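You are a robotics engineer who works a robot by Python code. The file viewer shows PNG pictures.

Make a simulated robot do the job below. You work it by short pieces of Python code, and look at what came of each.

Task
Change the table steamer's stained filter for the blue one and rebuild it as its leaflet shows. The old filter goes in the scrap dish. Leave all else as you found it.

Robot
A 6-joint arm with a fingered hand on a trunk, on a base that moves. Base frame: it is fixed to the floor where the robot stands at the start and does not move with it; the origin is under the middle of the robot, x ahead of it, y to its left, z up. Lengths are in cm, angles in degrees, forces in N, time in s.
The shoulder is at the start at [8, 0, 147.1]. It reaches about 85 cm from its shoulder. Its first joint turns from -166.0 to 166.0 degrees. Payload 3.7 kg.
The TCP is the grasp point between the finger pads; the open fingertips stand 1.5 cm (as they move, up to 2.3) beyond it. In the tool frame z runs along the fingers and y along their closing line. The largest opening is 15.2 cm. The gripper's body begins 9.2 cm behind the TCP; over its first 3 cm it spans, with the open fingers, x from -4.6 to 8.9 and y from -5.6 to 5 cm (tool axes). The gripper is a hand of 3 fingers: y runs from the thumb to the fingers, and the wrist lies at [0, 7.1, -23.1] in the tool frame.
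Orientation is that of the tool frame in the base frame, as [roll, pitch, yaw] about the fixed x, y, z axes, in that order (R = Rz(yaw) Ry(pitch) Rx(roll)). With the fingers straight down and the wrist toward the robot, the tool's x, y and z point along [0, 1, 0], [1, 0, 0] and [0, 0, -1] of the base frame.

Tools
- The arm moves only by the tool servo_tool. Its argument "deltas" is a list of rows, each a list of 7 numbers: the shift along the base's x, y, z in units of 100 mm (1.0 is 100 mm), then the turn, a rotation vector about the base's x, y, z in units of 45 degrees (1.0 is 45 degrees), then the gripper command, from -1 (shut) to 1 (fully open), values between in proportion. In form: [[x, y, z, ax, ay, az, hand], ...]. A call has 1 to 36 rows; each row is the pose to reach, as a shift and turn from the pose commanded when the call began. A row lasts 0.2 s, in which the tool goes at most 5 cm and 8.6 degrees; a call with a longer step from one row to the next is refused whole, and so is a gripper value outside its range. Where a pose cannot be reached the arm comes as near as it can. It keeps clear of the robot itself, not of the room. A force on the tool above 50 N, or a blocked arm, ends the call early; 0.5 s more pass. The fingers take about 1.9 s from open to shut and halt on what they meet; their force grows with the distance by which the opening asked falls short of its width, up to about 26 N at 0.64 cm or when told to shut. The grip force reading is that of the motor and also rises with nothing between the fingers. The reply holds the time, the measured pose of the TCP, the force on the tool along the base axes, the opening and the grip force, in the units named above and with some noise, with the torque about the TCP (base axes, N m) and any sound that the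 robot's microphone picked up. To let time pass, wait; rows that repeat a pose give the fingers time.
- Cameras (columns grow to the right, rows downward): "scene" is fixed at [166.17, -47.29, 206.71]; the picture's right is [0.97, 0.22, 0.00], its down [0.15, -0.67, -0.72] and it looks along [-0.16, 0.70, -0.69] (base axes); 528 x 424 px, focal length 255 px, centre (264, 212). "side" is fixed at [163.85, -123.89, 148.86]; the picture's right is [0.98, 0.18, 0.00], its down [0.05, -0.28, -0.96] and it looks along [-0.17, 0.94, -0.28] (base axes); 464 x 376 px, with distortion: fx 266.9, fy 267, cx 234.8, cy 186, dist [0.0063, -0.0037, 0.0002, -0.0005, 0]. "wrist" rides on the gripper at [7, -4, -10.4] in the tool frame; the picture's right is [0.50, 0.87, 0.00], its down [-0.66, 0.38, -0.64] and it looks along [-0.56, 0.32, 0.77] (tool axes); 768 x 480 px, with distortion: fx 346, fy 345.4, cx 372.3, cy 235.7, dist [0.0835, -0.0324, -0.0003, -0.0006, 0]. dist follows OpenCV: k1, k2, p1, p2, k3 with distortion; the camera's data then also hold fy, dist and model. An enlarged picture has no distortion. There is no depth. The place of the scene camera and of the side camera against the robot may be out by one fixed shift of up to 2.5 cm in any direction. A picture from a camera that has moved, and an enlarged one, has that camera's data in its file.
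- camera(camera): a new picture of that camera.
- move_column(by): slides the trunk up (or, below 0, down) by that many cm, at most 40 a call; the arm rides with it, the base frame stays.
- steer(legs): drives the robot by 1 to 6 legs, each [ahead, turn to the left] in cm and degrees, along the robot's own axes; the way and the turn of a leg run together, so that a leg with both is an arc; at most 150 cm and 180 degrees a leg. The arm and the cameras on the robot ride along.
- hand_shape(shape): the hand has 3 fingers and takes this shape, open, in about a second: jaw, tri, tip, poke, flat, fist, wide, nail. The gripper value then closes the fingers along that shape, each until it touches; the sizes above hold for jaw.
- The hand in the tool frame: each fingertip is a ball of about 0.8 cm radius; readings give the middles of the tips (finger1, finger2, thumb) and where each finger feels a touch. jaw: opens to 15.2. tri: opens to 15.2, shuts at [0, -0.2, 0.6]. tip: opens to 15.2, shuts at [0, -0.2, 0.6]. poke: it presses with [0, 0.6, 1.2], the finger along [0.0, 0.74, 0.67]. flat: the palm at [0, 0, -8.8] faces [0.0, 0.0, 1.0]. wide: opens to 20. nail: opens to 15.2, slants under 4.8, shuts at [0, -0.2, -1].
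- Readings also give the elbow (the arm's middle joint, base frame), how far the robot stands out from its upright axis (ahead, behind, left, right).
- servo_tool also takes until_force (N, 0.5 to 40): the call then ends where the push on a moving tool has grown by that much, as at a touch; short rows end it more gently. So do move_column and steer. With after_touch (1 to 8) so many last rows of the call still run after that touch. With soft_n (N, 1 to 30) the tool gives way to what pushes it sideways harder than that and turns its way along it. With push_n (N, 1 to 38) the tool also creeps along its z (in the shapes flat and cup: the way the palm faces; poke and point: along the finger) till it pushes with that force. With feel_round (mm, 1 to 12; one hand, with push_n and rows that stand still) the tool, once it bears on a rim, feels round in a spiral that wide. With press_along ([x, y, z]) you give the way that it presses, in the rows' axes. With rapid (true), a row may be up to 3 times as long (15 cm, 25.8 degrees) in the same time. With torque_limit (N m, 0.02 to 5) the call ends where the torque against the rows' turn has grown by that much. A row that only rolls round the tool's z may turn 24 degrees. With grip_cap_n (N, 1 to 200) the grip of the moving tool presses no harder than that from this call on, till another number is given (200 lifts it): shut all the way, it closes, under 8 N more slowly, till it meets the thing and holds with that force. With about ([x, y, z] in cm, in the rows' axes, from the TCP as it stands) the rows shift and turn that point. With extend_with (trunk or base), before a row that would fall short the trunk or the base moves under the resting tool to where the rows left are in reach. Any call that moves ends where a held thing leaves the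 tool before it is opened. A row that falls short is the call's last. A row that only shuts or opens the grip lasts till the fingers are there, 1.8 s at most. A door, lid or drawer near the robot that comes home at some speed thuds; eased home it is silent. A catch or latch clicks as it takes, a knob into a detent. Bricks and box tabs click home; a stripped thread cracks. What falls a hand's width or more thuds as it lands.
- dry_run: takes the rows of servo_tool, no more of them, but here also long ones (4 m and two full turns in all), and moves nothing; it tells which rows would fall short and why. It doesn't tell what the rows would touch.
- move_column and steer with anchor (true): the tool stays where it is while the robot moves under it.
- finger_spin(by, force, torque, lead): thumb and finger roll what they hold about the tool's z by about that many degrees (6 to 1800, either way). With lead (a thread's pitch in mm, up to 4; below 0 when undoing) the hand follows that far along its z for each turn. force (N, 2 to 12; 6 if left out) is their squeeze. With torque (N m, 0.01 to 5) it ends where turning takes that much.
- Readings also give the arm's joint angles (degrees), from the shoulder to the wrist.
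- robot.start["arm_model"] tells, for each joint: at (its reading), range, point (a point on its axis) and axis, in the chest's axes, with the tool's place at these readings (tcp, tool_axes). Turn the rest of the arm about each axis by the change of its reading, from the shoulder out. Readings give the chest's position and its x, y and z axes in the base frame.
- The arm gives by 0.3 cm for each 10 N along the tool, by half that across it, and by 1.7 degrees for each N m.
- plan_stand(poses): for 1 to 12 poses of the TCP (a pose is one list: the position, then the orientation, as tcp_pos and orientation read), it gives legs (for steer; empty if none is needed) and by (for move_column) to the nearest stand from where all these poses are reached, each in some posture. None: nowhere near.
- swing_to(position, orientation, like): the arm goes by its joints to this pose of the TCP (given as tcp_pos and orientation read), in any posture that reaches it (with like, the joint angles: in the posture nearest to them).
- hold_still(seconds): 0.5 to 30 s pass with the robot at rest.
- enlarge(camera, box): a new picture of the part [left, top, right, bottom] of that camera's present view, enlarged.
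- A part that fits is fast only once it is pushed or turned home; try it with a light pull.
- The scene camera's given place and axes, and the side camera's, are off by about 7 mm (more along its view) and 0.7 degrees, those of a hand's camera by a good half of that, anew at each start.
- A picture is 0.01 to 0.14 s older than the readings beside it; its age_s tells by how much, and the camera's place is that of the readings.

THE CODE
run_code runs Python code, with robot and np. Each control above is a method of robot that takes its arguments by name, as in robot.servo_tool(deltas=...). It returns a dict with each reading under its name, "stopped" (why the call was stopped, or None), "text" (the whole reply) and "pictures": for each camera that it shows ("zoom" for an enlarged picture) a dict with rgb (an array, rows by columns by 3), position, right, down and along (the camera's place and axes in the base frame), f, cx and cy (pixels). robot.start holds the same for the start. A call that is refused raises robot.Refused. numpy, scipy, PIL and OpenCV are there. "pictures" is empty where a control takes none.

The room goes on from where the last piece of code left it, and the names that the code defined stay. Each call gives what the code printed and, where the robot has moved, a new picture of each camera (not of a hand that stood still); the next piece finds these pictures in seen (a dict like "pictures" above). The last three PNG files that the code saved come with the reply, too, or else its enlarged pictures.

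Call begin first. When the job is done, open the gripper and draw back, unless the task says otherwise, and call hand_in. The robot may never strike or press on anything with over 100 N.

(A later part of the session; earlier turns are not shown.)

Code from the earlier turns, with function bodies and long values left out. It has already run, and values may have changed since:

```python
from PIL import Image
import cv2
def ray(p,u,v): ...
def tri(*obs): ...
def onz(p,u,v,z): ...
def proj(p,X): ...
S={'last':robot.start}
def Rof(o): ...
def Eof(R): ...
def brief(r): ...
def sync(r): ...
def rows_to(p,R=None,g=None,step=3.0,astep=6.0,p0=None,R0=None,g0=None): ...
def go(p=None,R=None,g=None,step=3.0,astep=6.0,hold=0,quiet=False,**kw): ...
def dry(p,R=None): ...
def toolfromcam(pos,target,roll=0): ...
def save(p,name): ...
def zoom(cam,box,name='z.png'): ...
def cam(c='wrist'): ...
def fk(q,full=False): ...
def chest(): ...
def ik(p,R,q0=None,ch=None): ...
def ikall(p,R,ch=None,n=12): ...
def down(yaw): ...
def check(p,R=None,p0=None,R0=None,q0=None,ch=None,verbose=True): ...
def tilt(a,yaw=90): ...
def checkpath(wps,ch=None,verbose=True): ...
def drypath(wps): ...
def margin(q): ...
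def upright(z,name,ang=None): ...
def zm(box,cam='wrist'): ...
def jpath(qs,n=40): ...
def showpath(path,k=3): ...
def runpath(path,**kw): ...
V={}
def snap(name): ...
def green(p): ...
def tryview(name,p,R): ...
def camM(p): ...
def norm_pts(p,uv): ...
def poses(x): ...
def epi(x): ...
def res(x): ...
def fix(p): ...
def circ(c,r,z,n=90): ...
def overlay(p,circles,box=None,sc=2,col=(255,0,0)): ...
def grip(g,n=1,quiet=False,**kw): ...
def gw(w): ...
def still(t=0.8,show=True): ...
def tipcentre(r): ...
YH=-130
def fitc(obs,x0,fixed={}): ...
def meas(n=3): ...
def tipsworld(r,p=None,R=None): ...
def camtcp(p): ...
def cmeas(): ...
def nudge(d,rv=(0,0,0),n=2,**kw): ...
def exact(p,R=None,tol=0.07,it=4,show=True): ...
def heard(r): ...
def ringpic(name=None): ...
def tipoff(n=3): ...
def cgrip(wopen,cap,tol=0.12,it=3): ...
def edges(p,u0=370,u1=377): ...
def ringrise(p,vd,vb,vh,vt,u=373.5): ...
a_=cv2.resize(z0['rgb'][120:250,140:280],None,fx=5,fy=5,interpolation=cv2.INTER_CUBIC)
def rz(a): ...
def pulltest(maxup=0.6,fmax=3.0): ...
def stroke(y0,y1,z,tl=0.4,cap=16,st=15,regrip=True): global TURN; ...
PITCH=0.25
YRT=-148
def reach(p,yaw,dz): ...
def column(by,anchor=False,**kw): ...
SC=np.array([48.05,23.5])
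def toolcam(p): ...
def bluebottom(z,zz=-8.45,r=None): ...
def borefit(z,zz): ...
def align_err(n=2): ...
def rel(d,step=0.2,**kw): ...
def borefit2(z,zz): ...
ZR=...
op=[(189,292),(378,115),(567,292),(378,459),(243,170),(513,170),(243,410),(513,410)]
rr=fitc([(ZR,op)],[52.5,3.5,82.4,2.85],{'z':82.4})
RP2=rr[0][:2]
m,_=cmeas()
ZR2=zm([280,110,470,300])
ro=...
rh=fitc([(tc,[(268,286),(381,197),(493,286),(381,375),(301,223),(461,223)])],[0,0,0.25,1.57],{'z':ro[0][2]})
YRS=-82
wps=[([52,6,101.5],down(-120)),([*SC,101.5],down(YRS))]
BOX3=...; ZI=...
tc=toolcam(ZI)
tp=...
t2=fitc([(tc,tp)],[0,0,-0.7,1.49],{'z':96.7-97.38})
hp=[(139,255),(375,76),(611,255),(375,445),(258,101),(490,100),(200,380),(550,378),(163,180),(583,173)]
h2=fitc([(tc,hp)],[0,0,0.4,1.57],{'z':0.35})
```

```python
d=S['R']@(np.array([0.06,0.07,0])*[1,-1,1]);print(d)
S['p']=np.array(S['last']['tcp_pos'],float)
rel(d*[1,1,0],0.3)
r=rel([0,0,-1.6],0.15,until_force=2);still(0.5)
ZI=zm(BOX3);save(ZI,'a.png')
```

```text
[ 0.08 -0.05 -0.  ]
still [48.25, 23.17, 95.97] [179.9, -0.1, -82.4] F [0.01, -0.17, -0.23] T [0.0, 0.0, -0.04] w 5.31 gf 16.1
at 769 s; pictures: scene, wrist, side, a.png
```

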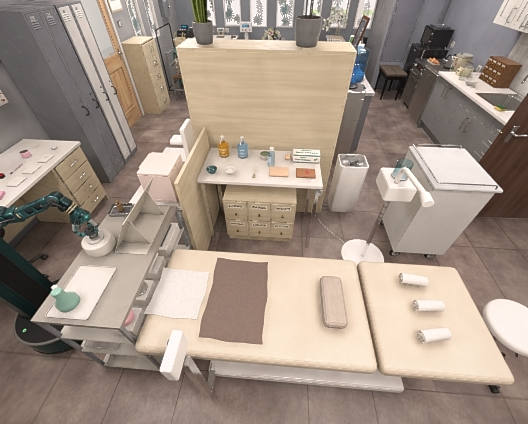

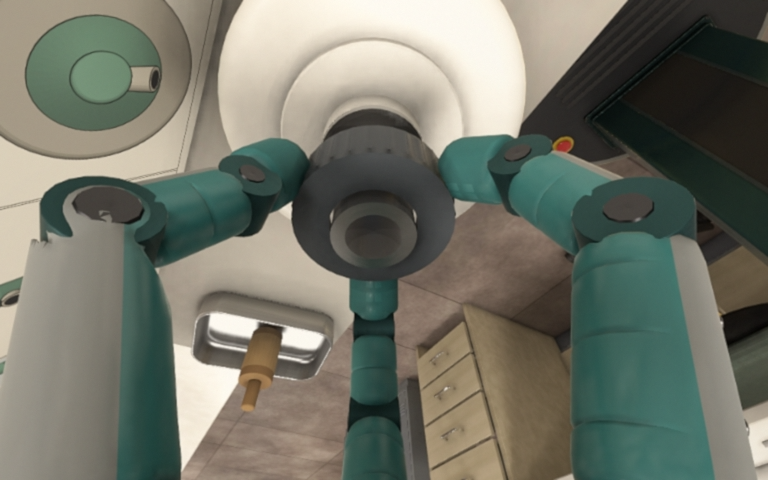

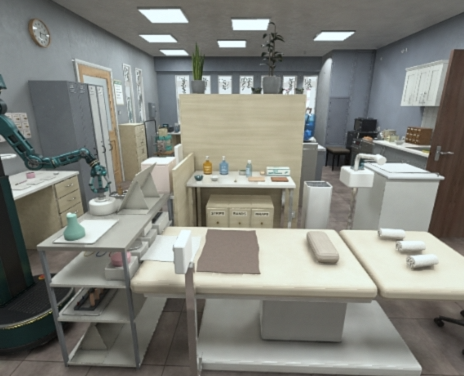

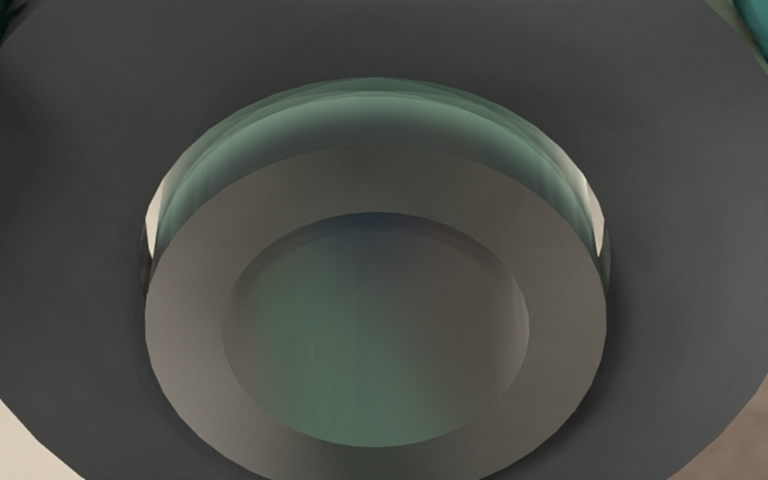

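```python
for i in range(3):
    r=rel([0,0,-1.5],0.2,until_force=2.5);print(heard(r));r2=still(0.5)
    if r['stopped']: break
    f=np.array(r2['mean force']);d=np.where(np.abs(f)>1.0,f*np.array([0.02,0.02,0]),0)
    if np.any(d): nudge(d,n=1)
B0=snap('rb0');print(edges(B0));print(camtcp(B0)[0])
z=robot.enlarge(camera='side',box=[75,170,135,220])['pictures']['zoom']
b_=cv2.resize(z['rgb'][120:250,140:280],None,fx=5,fy=5,interpolation=cv2.INTER_CUBIC)
Image.fromarray(np.hstack([a_,b_])).save('a.png')
```

```text
[]
still [48.2, 23.24, 94.41] [179.9, -0.1, -82.4] F [-0.29, -0.02, -0.36] T [0.01, -0.01, 0.0] w 5.34 gf 16.1
[]
still [48.23, 23.07, 92.86] [179.9, -0.1, -82.5] F [-0.68, 0.47, -0.03] T [-0.01, -0.01, -0.02] w 5.33 gf 15.6
clock:775.5 | tcp_pos:[48.33, 23.19, 92.42] | orientation:[179.9, 0.0, -82.4] | wrist_force:[0.0, 0.0, 1.2] | wrist_torque:[-0.01, -0.01, -0.01] | grip_width:5.36 | grasp_force:16.4 | joint angles:[-33.9, 17.6, 0.0, 79.7, -19.0, -61.9, -150.1] | STOP: stopped in row 5: the force on the tool changed by as much as was asked; the commanded pose now lies on the row's line, as far along as the tool got
   > touch: [[2.58, 1.42, 0.52], [-2.39, 1.41, 0.54], [0.09, -2.84, 0.62]]
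   > joints allow a turn about the tool's z of: [110.0, -10.0]
   > stopped in row 5: the force on the tool changed by as much as was asked; the commanded pose now lies on the row's line, as far along as the tool got
[]
still [48.33, 23.19, 92.42] [179.9, -0.1, -82.4] F [0.14, 0.0, 1.36] T [-0.02, -0.01, 0.02] w 5.36 gf 16.3
[(51.09, 4), (57.32, 16), (62.49, 21), (66.91, 5), (105.22, 3), (112.87, 8), (125.11, 6), (146.4, 3), (151.68, 2), (188.77, 2), (195.51, 3), (202.18, 3), (207.2, 2), (212.59, 3), (218.2, 3), (222.21, 3), (280.92, 47), (294.32, 3), (297.41, 2), (309.51, 4), (313.33, 2), (340.83, 8), (350.6, 2), (363.24, 2), (366.46, 2), (369.31, 3), (397.27, 2)]
[48.29 23.46 92.28]
at 776 s; pictures: scene, wrist, side, rb0.png, a.png
```

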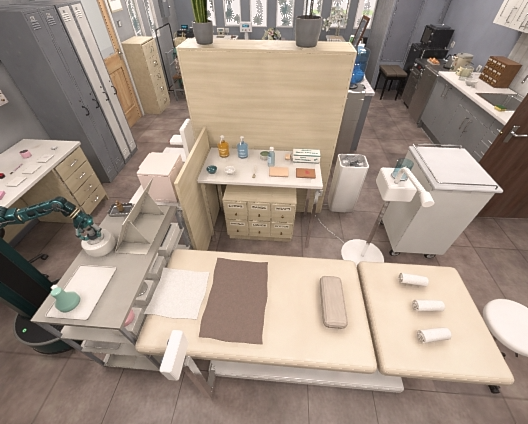

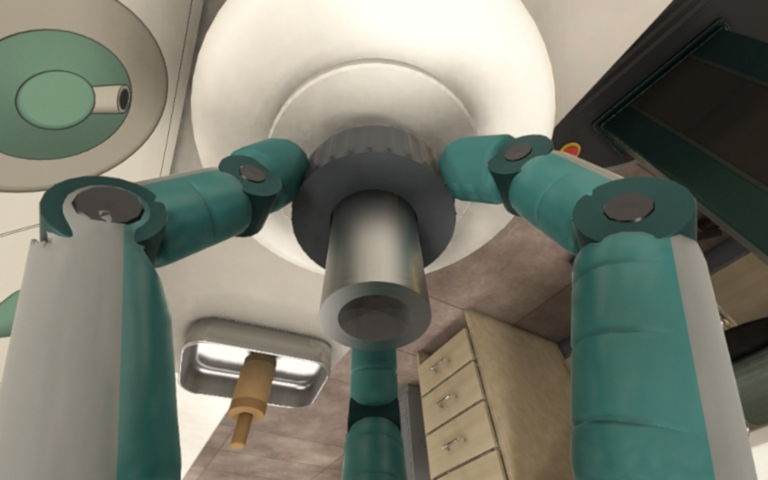

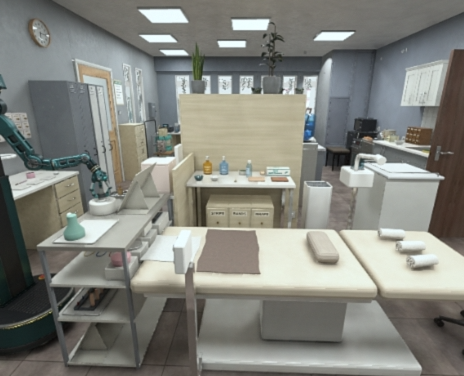

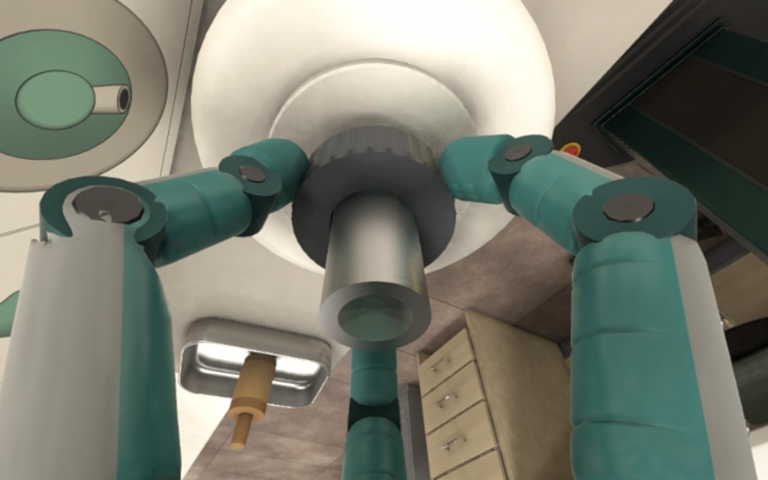

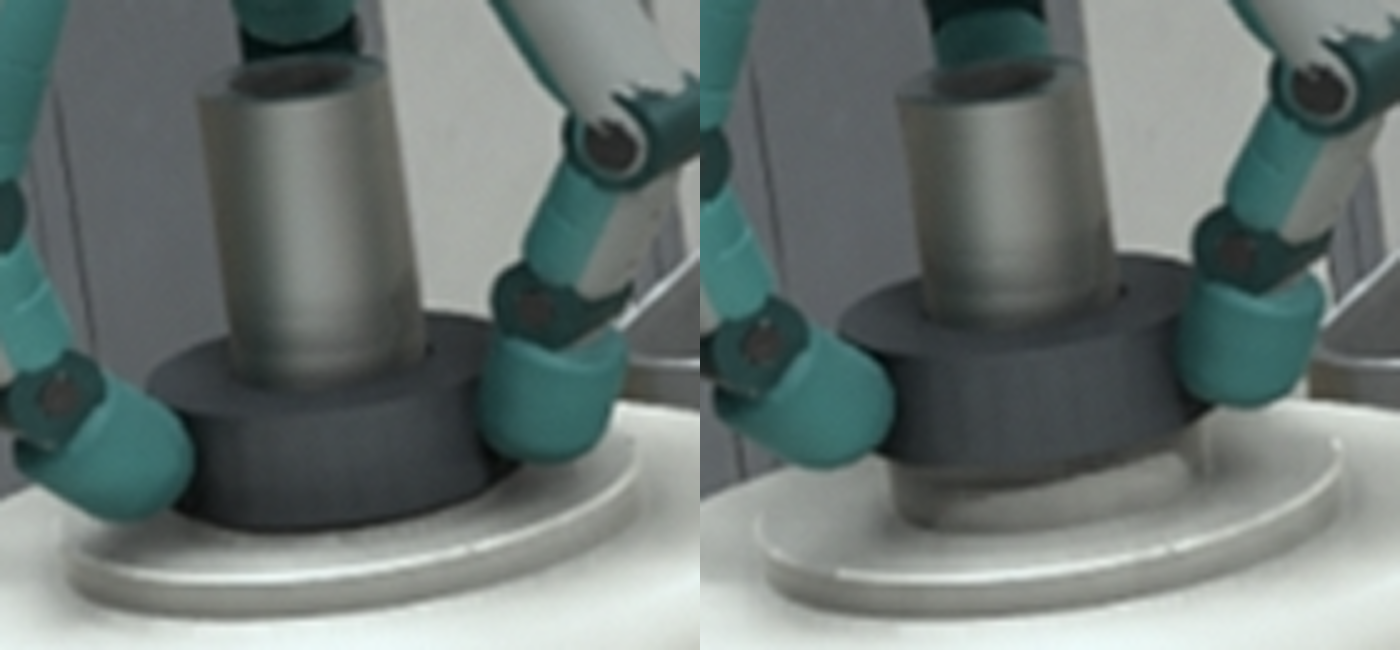

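```python
print(np.array(ringrise(B0,62.49,125.11,188.77,280.92)))
TURN=0
def cw(y1,push=3.0,tl=0.25,st=-11):
    global TURN
    y0=Eof(S['R'])[2];n=max(1,int(abs(y1-y0)/abs(st)+.5));st=(y1-y0)/n;log=[];ok=True
    for i in range(n):
        yb=S['last']['orientation'][2]
        r=go(S['p']+[0,0,PITCH*st/360],rz(st)@S['R'],astep=2.5,quiet=True,torque_limit=tl);h=heard(r);r2=still(0.5,False);TURN+=r2['orientation'][2]-yb
        f=np.array(r2['mean force']);log.append(tuple(float(x) for x in (round(f[0],1),round(f[1],1),round(f[2],1),r2['wrist_torque'][2],r2['tcp_pos'][2])))
        if h or r['stopped'] or heard(r2) or abs(r2['wrist_torque'][2])>tl: print('EVENT',h,heard(r2),r['stopped']);ok=False;break
        e=f-[0,0,push];d=np.where(np.abs(e)>1.0,e*np.array([0.015,0.015,0.025]),0)
        if np.any(d): nudge(d,n=1)
    print(round(TURN),log);return ok
nudge([0,0,-0.06],n=1);still(0.5)
ok=cw(-170)
B1=snap('rb1');print(edges(B1))
z=robot.enlarge(camera='side',box=[75,170,135,220])['pictures']['zoom']
c_=cv2.resize(z['rgb'][120:250,140:280],None,fx=5,fy=5,interpolation=cv2.INTER_CUBIC)
Image.fromarray(np.hstack([b_,c_])).save('a.png')
```

```text
[  7.72 102.45  90.49  92.64]
still [48.33, 23.19, 92.4] [179.9, 0.0, -82.5] F [0.06, -0.35, 2.42] T [0.07, 0.02, 0.0] w 5.37 gf 16.1
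-87 [(-0.8, -0.3, 3.4, 0.02, 92.33), (-0.0, 0.3, -1.7, 0.01, 92.14), (-1.2, 2.5, -0.7, 0.08, 92.11), (0.6, -1.7, 0.2, 0.0, 92.1), (0.1, -0.2, 3.0, 0.02, 92.04), (0.0, 1.6, 3.0, -0.02, 92.03), (-0.3, 0.3, 3.2, 0.03, 92.01), (1.0, 1.6, 3.0, 0.05, 92.01)]
[(47.72, 4), (56.13, 8), (61.5, 12), (66.02, 5), (112.78, 4), (120.29, 7), (147.49, 2), (152.01, 7), (189.59, 4), (196.77, 3), (203.11, 2), (214.32, 2), (217.83, 2), (222.87, 2), (225.68, 2), (229.09, 2), (295.9, 8), (305.11, 2), (309.55, 13), (324.39, 4), (328.63, 2), (355.54, 8), (365.27, 5), (378.18, 2)]
at 799 s; pictures: scene, wrist, side, rb1.png, a.png
```

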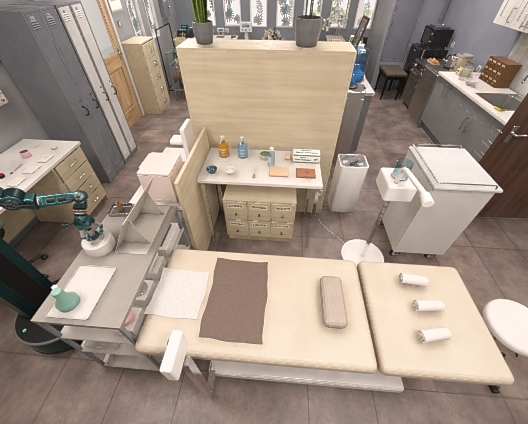

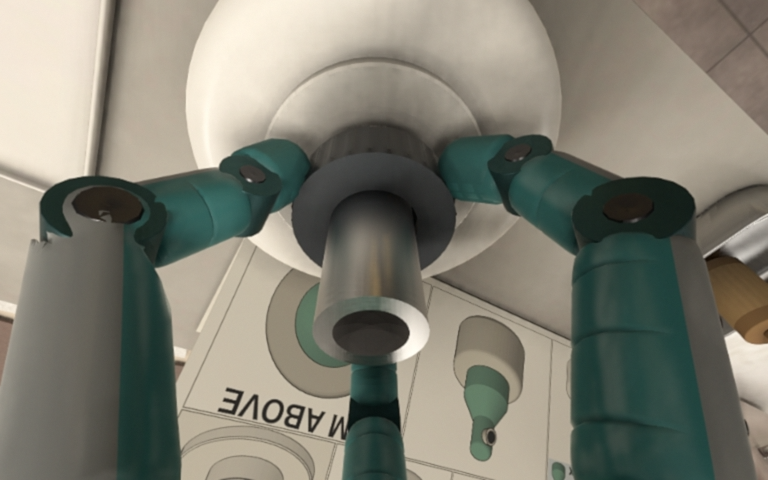

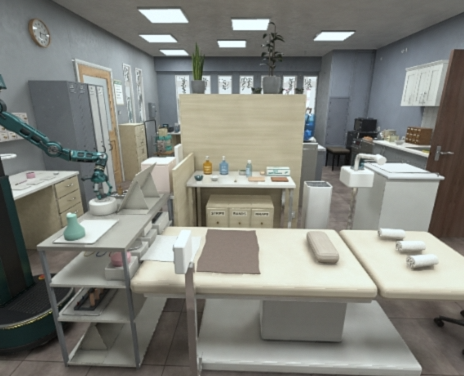

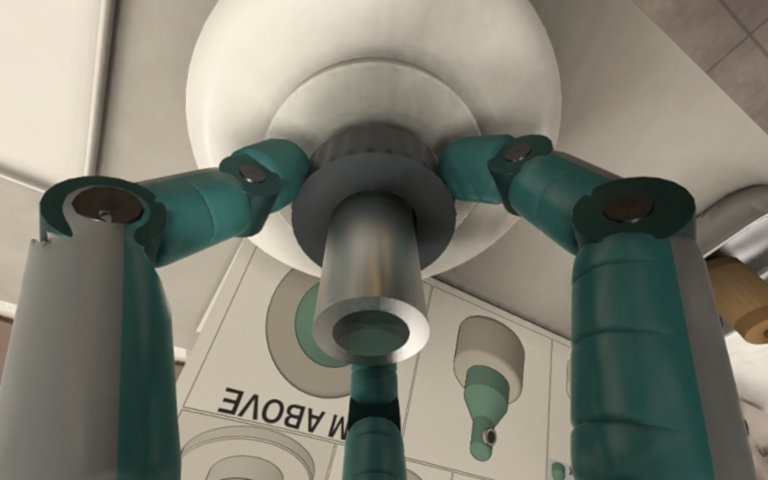

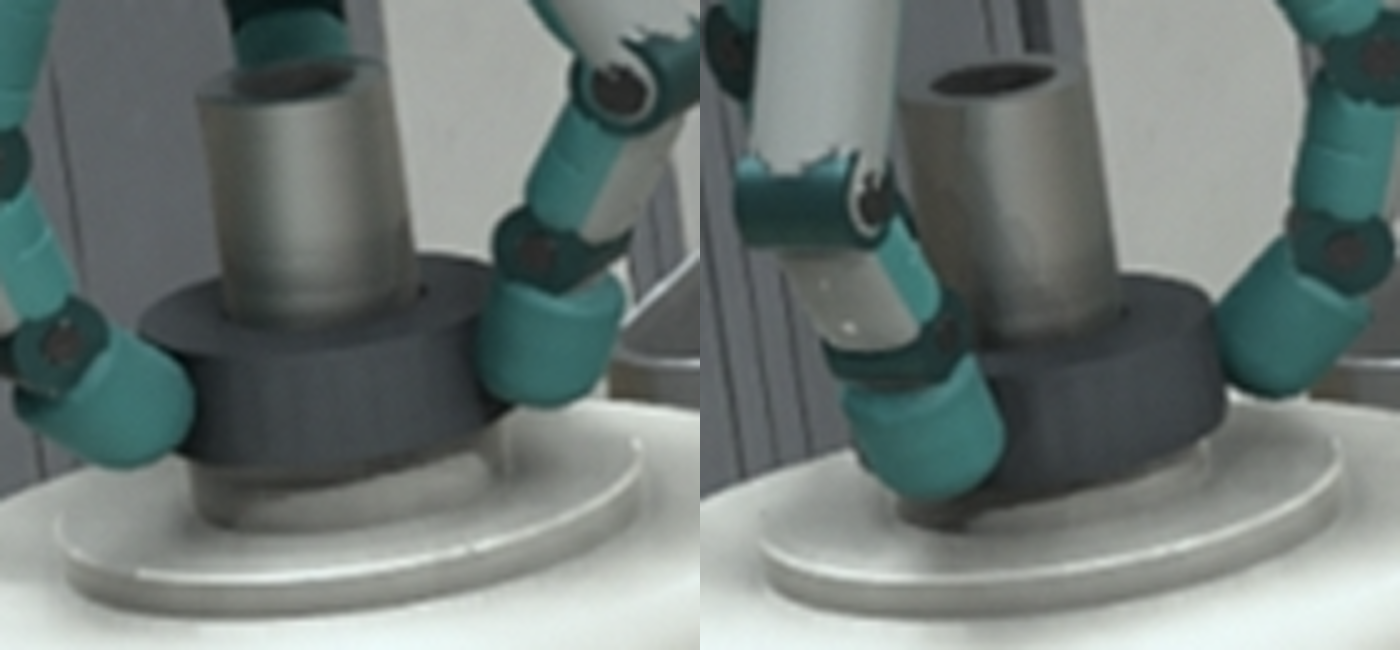

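```python
print(np.array(ringrise(B1,61.5,124,189.59,295.9)))
nudge([0,0,-0.0],n=1);print(pulltest(0.6,3.0))
def cwstroke(z,push=1.5,tl=0.25,st=-15,cap=16):
    grip(gw(7.2),1,quiet=True)
    S['p']=np.array(S['last']['tcp_pos'],float)
    go([48.2,23.3,z+0.1],down(-80),astep=8,quiet=True);go([48.2,23.3,z],quiet=True)
    cgrip(6.6,cap,tol=0.15,it=2)
    return cw(-170,push,tl,st)
for k in range(5):
    zr=91.35+0.69+PITCH*(TURN+87)/360
    ok=cwstroke(zr)
    if not ok: break
B2=snap('rb2');print(edges(B2))
```

```text
[  7.54 101.83  90.22  92.36]
(False, -5.08, 0.44999999999999996)
  tip offset [-0.03  0.06] w 5.39 tcp [48.15, 23.2, 91.92]
-177 [(-1.7, 2.5, 0.3, 0.02, 91.91), (-1.1, -0.3, -0.2, 0.06, 91.9), (-0.6, -0.6, -0.2, 0.04, 91.97), (-1.0, -0.1, -0.3, 0.01, 91.96), (-2.2, 1.7, 0.6, 0.05, 91.92), (-2.3, 1.7, -0.2, 0.03, 91.94)]
  tip offset [ 0.08 -0.11] w 5.43 tcp [48.13, 23.28, 91.78]
-267 [(-1.2, 3.0, 0.0, 0.06, 91.78), (2.2, -0.0, 0.0, 0.02, 91.93), (-0.4, 1.7, 0.5, 0.01, 91.92), (1.0, 0.1, 2.6, 0.05, 91.86), (2.8, 0.3, 0.6, 0.05, 91.86), (0.4, -0.3, 0.8, 0.06, 91.86)]
  tip offset [0.08 0.06] w 5.18 tcp [48.12, 23.29, 91.69]
-357 [(-1.4, 1.3, -0.6, 0.07, 91.69), (-1.4, 2.1, 0.1, 0.01, 91.75), (-1.7, 0.8, -0.7, 0.07, 91.74), (-0.1, -0.5, 0.1, 0.03, 91.73), (2.4, 0.4, 0.0, 0.04, 91.72), (3.1, 0.8, 0.2, 0.05, 91.7)]
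  tip offset [0.09 0.05] w 5.27 tcp [48.28, 23.4, 91.86]
-447 [(-0.3, 0.1, 0.0, 0.03, 91.85), (-0.4, -0.4, 0.4, 0.07, 91.83), (0.5, -2.3, 0.6, -0.02, 91.81), (0.3, -2.4, 0.8, 0.03, 91.83), (0.1, -0.5, 0.6, 0.06, 91.83), (0.1, -0.1, 0.5, 0.01, 91.75)]
  tip offset [0.03 0.05] w 5.28 tcp [48.18, 23.41, 91.63]
-537 [(-0.6, 0.2, 0.0, 0.03, 91.6), (-0.2, -0.7, -0.3, 0.02, 91.68), (-0.1, -0.5, 0.4, 0.03, 91.68), (1.4, -2.4, 0.3, 0.05, 91.67), (0.4, 0.2, -0.0, -0.02, 91.65), (0.1, -0.3, 2.5, 0.0, 91.63)]
[(45.31, 2), (49.19, 4), (53.95, 3), (57.07, 3), (59.82, 7), (65.35, 12), (70.18, 4), (106.88, 2), (113.75, 2), (122.64, 5), (125.77, 5), (152.77, 5), (190.09, 5), (197.66, 2), (218.26, 2), (220.83, 2), (224.13, 2), (225.76, 2), (230.31, 2), (306.75, 10), (315.07, 2), (320.89, 10), (323.98, 2), (335.71, 4), (339.67, 2), (367.3, 9), (376.95, 3), (390.0, 2)]
at 926 s; pictures: scene, wrist, side, rb2.png
```

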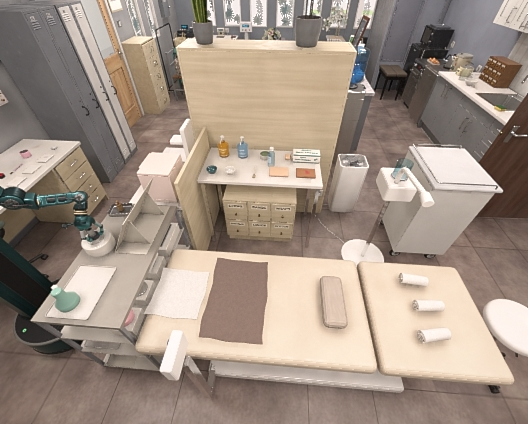

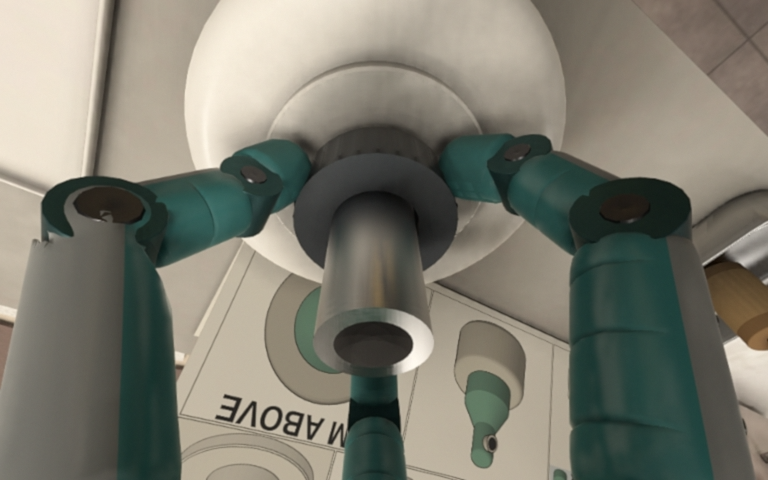

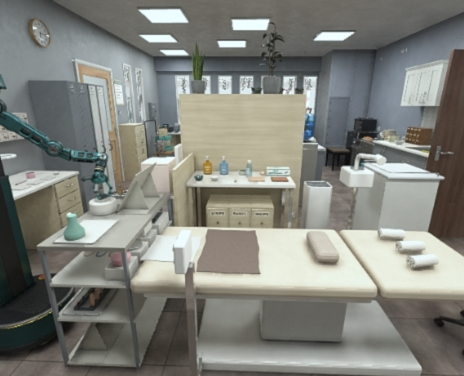

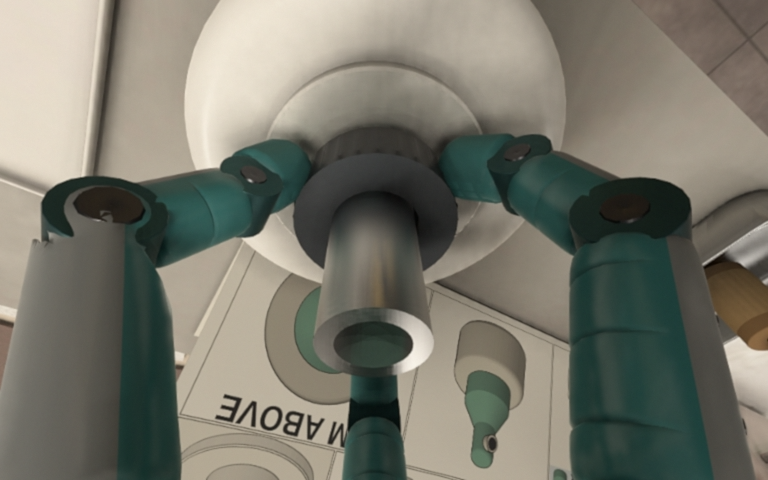

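```python
print(np.array(ringrise(B2,65.35,125.77,190.09,306.75)))
for k in range(5):
    zr=91.35+0.69+PITCH*(TURN+87)/360
    ok=cwstroke(zr,tl=0.2)
    if not ok: break
B3=snap('rb3');print(edges(B3))
```

```text
[  7.58 101.56  89.99  92.05]
  tip offset [-0.12  0.1 ] w 5.33 tcp [48.47, 23.09, 91.79]
  tip offset [-0.08 -0.04] w 5.38 tcp [48.22, 23.26, 91.78]
-626 [(0.1, -0.4, 0.2, 0.02, 91.76), (-2.8, -0.7, -0.0, 0.0, 91.76), (-0.1, -0.7, -0.3, 0.05, 91.73), (-0.8, -0.3, 0.3, 0.01, 91.72), (-2.2, -0.8, -0.3, 0.02, 91.69), (-0.1, 0.2, 2.7, 0.0, 91.66)]
  tip offset [0.   0.02] w 5.34 tcp [48.33, 23.33, 91.91]
-716 [(-2.2, 2.2, 2.4, 0.03, 91.84), (0.1, -0.2, 1.0, 0.03, 91.84), (0.3, -0.8, 2.8, 0.03, 91.82), (-0.3, -0.2, 0.1, 0.03, 91.83), (-0.1, -0.3, 0.2, 0.06, 91.73), (-0.4, 0.0, 0.8, 0.03, 91.71)]
  tip offset [-0.02  0.01] w 5.4 tcp [48.13, 23.2, 91.63]
-806 [(-0.8, -0.1, -0.3, 0.03, 91.61), (-2.7, -2.1, -0.2, 0.03, 91.59), (-2.4, 1.1, -0.1, 0.05, 91.58), (-0.1, 0.1, 0.4, 0.04, 91.56), (-0.7, 1.6, 0.7, 0.05, 91.54), (-0.2, 2.5, 0.5, 0.05, 91.53)]
  tip offset [0.07 0.1 ] w 5.33 tcp [48.35, 23.37, 91.54]
-896 [(0.4, -1.1, 0.1, 0.07, 91.55), (-0.0, -0.8, 0.4, 0.05, 91.57), (-0.2, -0.7, 0.4, 0.0, 91.56), (-1.4, -2.6, 1.2, 0.03, 91.54), (0.7, -2.6, 0.4, 0.02, 91.5), (0.7, -2.1, 3.3, 0.06, 91.47)]
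  tip offset [-0.14 -0.1 ] w 5.42 tcp [48.21, 23.24, 91.38]
  tip offset [0.1 0. ] w 5.33 tcp [48.24, 23.35, 91.54]
-987 [(-0.2, -0.5, 0.3, 0.01, 91.37), (0.0, -0.6, 0.1, 0.02, 91.36), (-2.6, -0.8, 0.0, 0.02, 91.34), (0.2, -0.4, 2.7, 0.05, 91.28), (1.3, -2.9, 0.5, 0.02, 91.29), (2.6, -1.6, 1.0, 0.04, 91.27)]
[(44.93, 2), (50.28, 3), (51.76, 3), (60.85, 10), (66.57, 12), (71.1, 3), (106.14, 2), (120.86, 4), (124.94, 11), (151.58, 5), (183.46, 2), (184.63, 2), (188.83, 7), (198.48, 2), (200.58, 2), (206.25, 2), (208.78, 2), (215.75, 2), (219.75, 2), (222.87, 2), (228.93, 2), (316.57, 11), (321.39, 3), (329.82, 4), (332.72, 3), (344.79, 5), (349.42, 3), (375.52, 9), (385.04, 3)]
at 1051 s; pictures: scene, wrist, side, rb3.png
```

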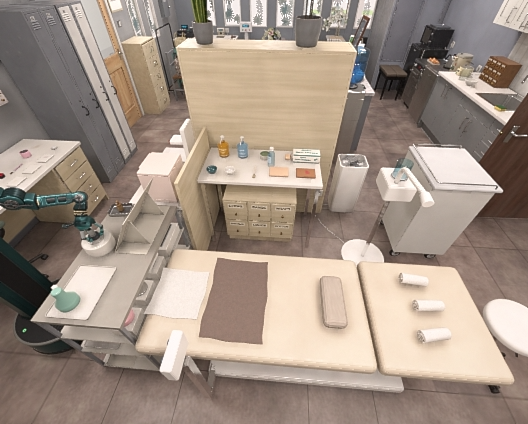

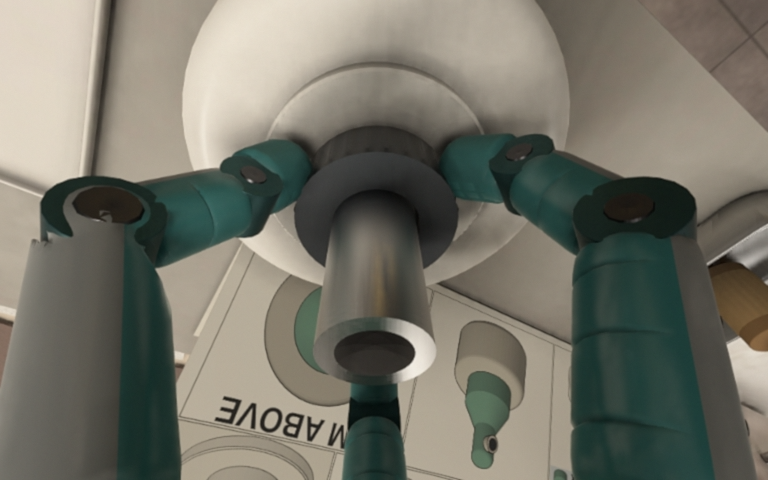

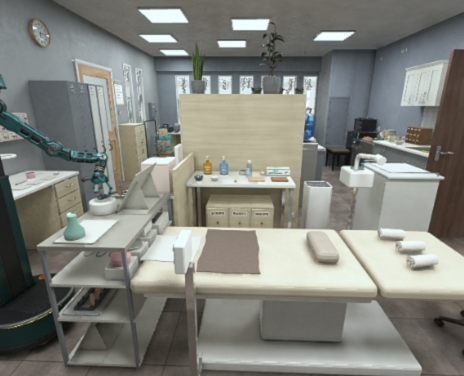

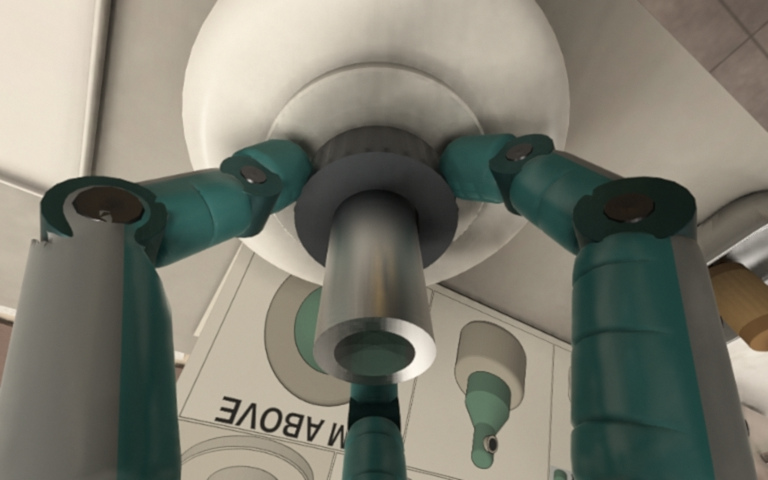

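```python
print(np.array(ringrise(B3,66.57,124.94,188.83,316.57)))
for k in range(3):
    ok=cwstroke(91.38,push=0.5,tl=0.2,st=-7.5)
    if not ok: break
B4=snap('rb4');print(edges(B4));r=still(0.8)
```

```text
[  7.54 101.27  89.72  91.74]
  tip offset [ 0.01 -0.12] w 5.3 tcp [48.24, 23.31, 91.58]
-1077 [(-0.4, 2.5, 0.2, 0.05, 91.57), (-2.2, 1.8, 1.3, 0.05, 91.53), (-2.3, -0.3, 0.1, 0.05, 91.53), (-0.5, 0.1, 0.0, 0.02, 91.52), (0.2, -0.6, 0.1, 0.03, 91.5), (0.4, -0.7, 0.6, 0.0, 91.5), (-0.4, -0.3, 0.1, 0.02, 91.49), (-0.1, 1.0, 3.2, 0.03, 91.43), (2.7, 0.3, -0.2, -0.01, 91.45), (-0.1, 1.8, 0.2, 0.0, 91.44), (-0.1, -0.6, 0.2, 0.06, 91.46), (-0.3, -0.6, -0.1, 0.02, 91.44)]
  tip offset [-0.09 -0.  ] w 5.42 tcp [48.13, 23.28, 91.38]
EVENT [] [] None
-1136 [(-0.7, -0.3, -0.2, 0.05, 91.4), (-0.1, 0.2, -0.3, 0.01, 91.38), (-2.2, -1.2, -0.0, 0.03, 91.39), (-0.9, -0.1, 0.0, 0.04, 91.37), (-0.3, -0.5, -0.0, 0.08, 91.36), (0.2, -0.1, 0.2, 0.11, 91.36), (-0.3, -0.1, 0.4, 0.19, 91.35), (-0.4, -0.5, 0.4, 0.27, 91.36)]
[(51.44, 2), (54.37, 3), (57.98, 2), (61.79, 3), (65.93, 22), (71.81, 24), (108.43, 2), (117.17, 2), (125.25, 9), (128.48, 19), (191.88, 9), (197.93, 2), (202.77, 3), (209.13, 3), (213.73, 3), (217.51, 3), (221.63, 3), (226.65, 2), (228.87, 2), (335.56, 23), (349.9, 4), (354.87, 3), (389.95, 11)]
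still [48.19, 23.29, 91.36] [-179.7, 0.0, -139.4] F [-0.7, -0.78, 0.09] T [0.0, 0.0, 0.26] w 5.42 gf 16.2
at 1102 s; pictures: scene, wrist, side, rb4.png
```

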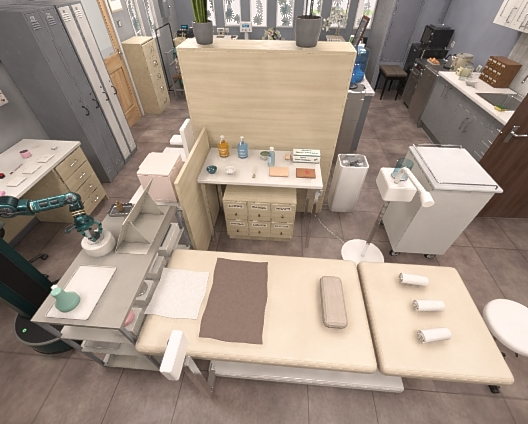

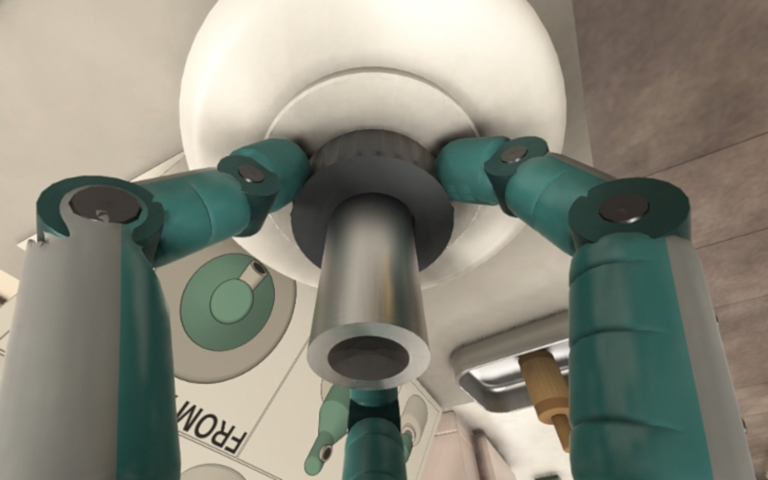

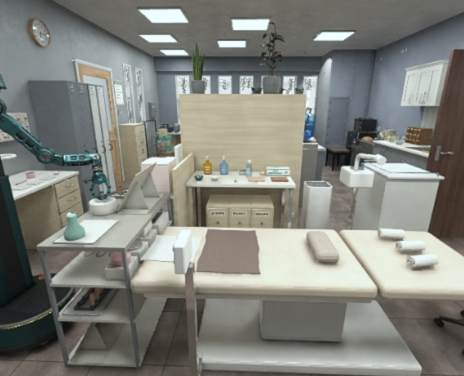

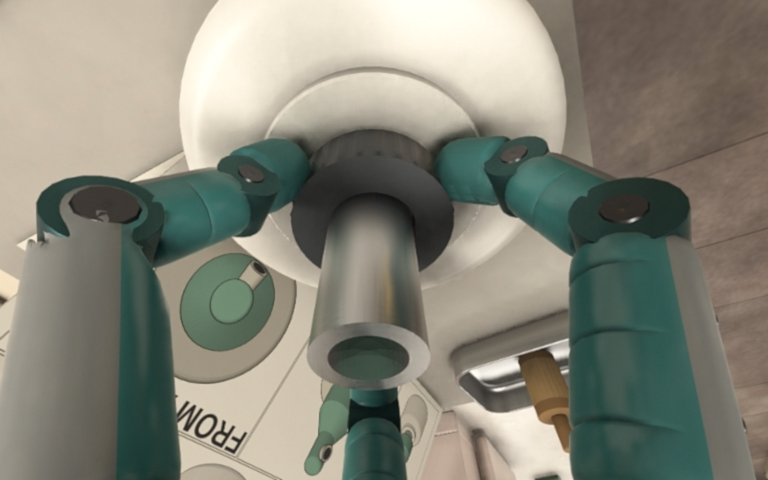

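```python
print(pulltest(0.45,3.0))
grip(gw(7.2),1,quiet=True)
S['p']=np.array(S['last']['tcp_pos'],float)
go([48.2,23.3,91.55],down(-100),astep=8,quiet=True)
B5=snap('rb5');print(edges(B5))
go([48.2,23.3,101],step=1.5,quiet=True)
z=robot.enlarge(camera='side',box=[75,170,135,220])['pictures']['zoom']
c_=cv2.resize(z['rgb'][120:250,140:280],None,fx=5,fy=5,interpolation=cv2.INTER_CUBIC)
Image.fromarray(np.hstack([a_,c_])).save('a.png')
```

```text
(False, -4.04, 0.3)
[(52.28, 2), (58.72, 3), (63.53, 19), (69.21, 23), (111.64, 3), (121.15, 6), (125.09, 23), (128.93, 2), (186.97, 5), (191.89, 3), (197.76, 3), (204.17, 3), (207.39, 3), (210.03, 3), (216.75, 3), (222.69, 2), (226.71, 2), (309.85, 25), (323.48, 14), (338.38, 5), (343.01, 2), (369.3, 9), (379.13, 7)]
at 1111 s; pictures: scene, wrist, side, rb5.png, a.png
```

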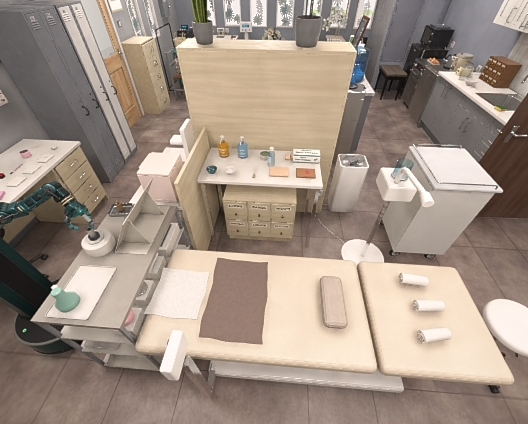

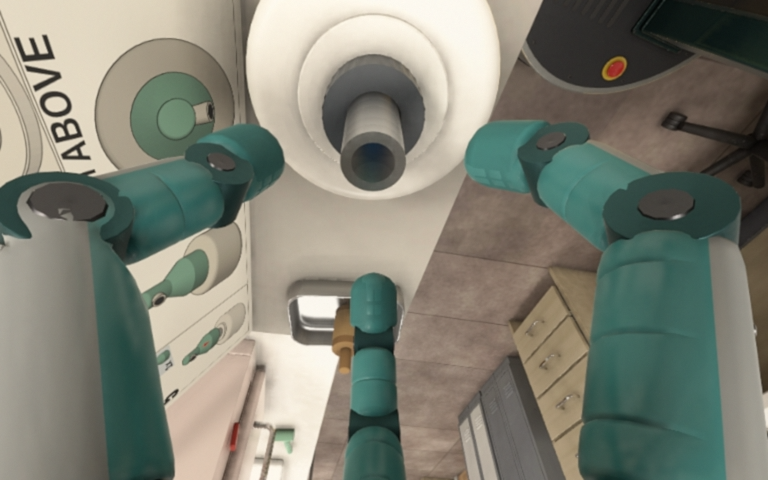

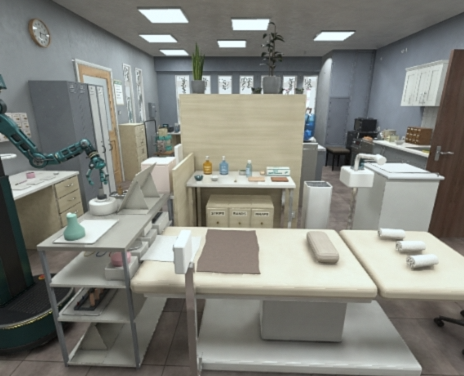

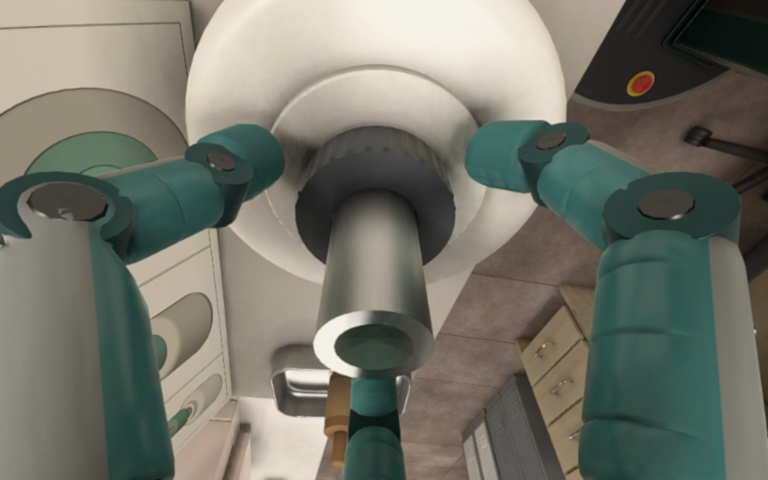

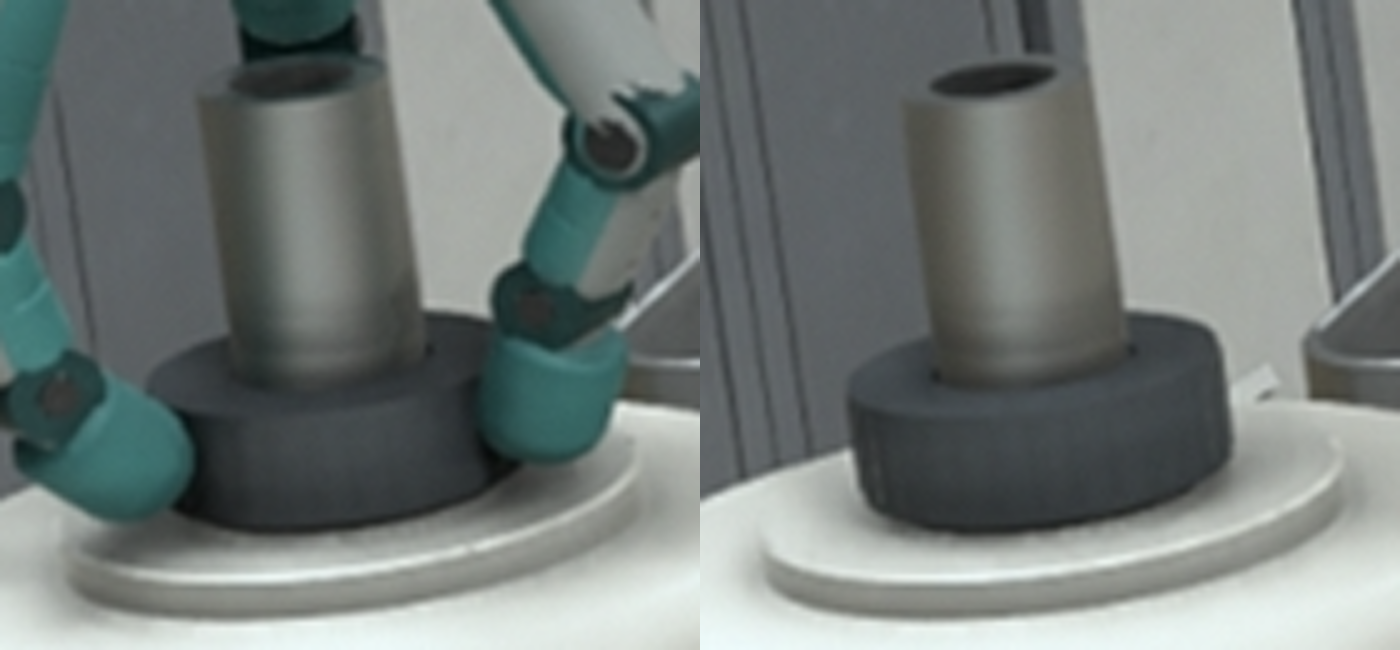

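```python
print(np.array(ringrise(B5,69.21,125.09,186.97,309.85)))
grip(gw(8.5),1,quiet=True)
wps=[([52,6,103],down(-115)),([55.8,-11.6,102],down(YH)),([55.8,-11.6,96],down(YH))]
if checkpath(wps)<0.1:
    for p,R in wps: r=go(p,R,quiet=True,step=2.5,astep=5)
    exact([55.8,-11.5,96],down(YH),it=2)
    H1=fix(snap('h1'))
    c0=np.array([55.75,-11.55])
    cs=[circ(c0,4.92,91.7-8.2,40),circ(c0,2.2,100.6-8.2,24)]
    Image.fromarray(np.hstack([overlay(H1,cs,[270,0,490,240],3),overlay(fix(V['h0']),[circ([48.05,23.55],4.92,91.7,40),circ([48.05,23.55],2.2,100.6,24)],[270,0,490,240],3)])).save('a.png')
```

```text
[  7.69 101.56  89.66  91.68]
check: worst err 0.00 max step 4.0 end q [ -13.52   18.78    0.    101.37  -23.62  -87.13 -147.37]
check: worst err 0.00 max step 3.5 end q [   9.37   25.06    0.     88.75  -19.5   -78.66 -151.61]
check: worst err 0.00 max step 5.7 end q [   9.37   23.18    0.     78.62  -20.77  -67.37 -147.29]
exact [ 55.93 -11.57  96.12] [ 179.83    0.26 -129.86] it 1 reading [55.81, -11.71, 96.22]
at 1120 s; pictures: scene, wrist, side, h1.png, a.png
```

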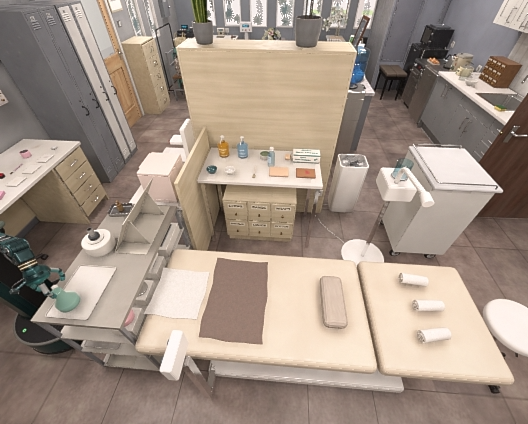

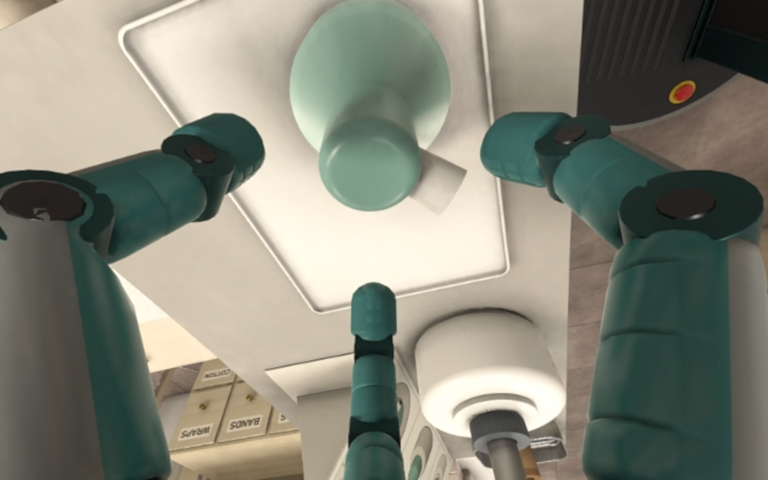

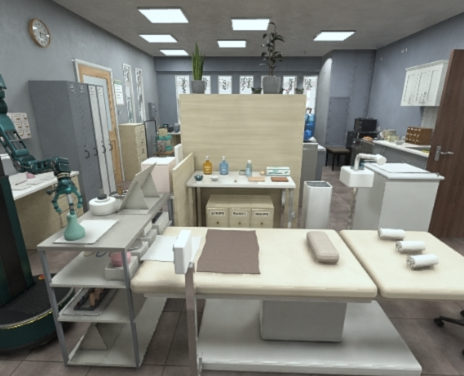

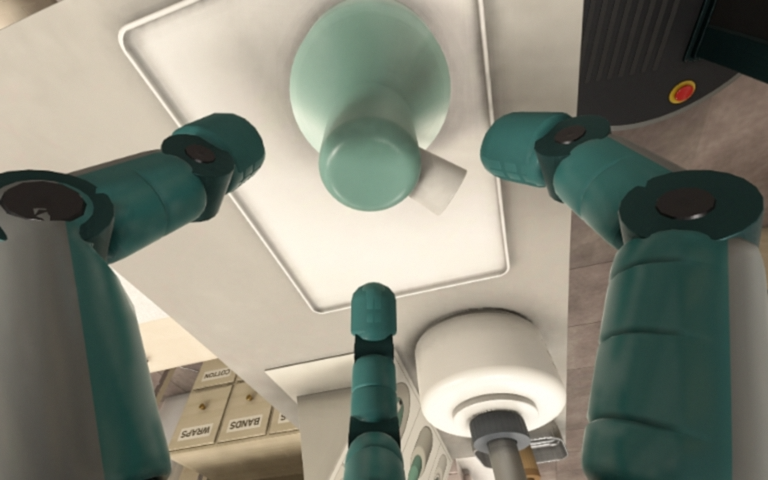

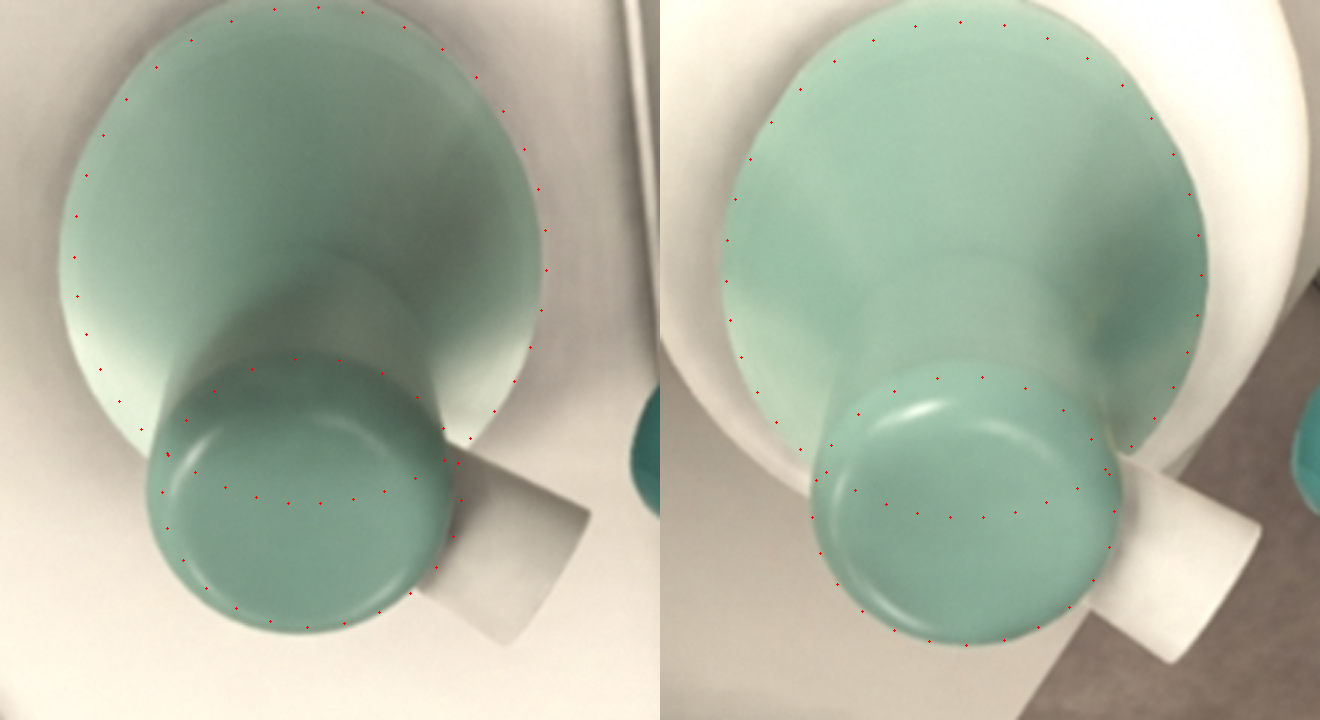

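```python
HC=np.array([55.92,-11.53])
m,_=cmeas();S['p']=m
go([*HC,90.5],step=1,quiet=True,until_force=2.5);exact([*HC,90.45],down(YH),it=3)
grip(gw(5.4),1,quiet=True)
r=grip(-1,3,grip_cap_n=6,quiet=True);r=grip(-1,2,grip_cap_n=20);print(tipoff());still(0.5)
S['p']=np.array(S['last']['tcp_pos'],float);HZ0=S['p'][2]
go(S['p']+[0,0,4],step=0.6,quiet=True)
H2=snap('h2')
Image.fromarray(np.hstack([cv2.resize(p['rgb'][0:320,250:520],None,fx=3,fy=3,interpolation=cv2.INTER_CUBIC) for p in (V['hg'],H2)])).save('a.png')
```

```text
exact [ 55.88 -11.38  90.31] [-179.79   -0.1  -129.83] it 2 reading [55.92, -11.66, 90.49]
clock:1128.9 | tcp_pos:[55.92, -11.66, 90.48] | orientation:[-179.8, -0.2, -129.9] | wrist_force:[-0.5, -0.1, 0.3] | wrist_torque:[-0.02, 0.01, 0.0] | grip_width:4.08 | grasp_force:20.6 | joint angles:[9.3, 23.6, 0.0, 66.0, -23.4, -55.9, -142.2] | STOP: None
   > mean force: [0.05, -0.15, 0.03]
   > touch: [[2.01, 1.11, 0.61], [-1.78, 1.12, 0.62], [-0.09, -2.25, 0.62]]
   > joints allow a turn about the tool's z of: [70.0, -20.0]
   tips [[2.43, 1.48, 0.58], [-2.29, 1.28, 0.64], [0.02, -2.84, 0.63]]
(array([-0.03, -0.15,  0.  ]), array([ 0.13, -0.07]))
still [55.92, -11.66, 90.48] [-179.8, -0.2, -129.9] F [0.23, 0.0, 0.17] T [-0.04, 0.0, -0.01] w 4.1 gf 20.2
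at 1133 s; pictures: scene, wrist, side, h2.png, a.png
```

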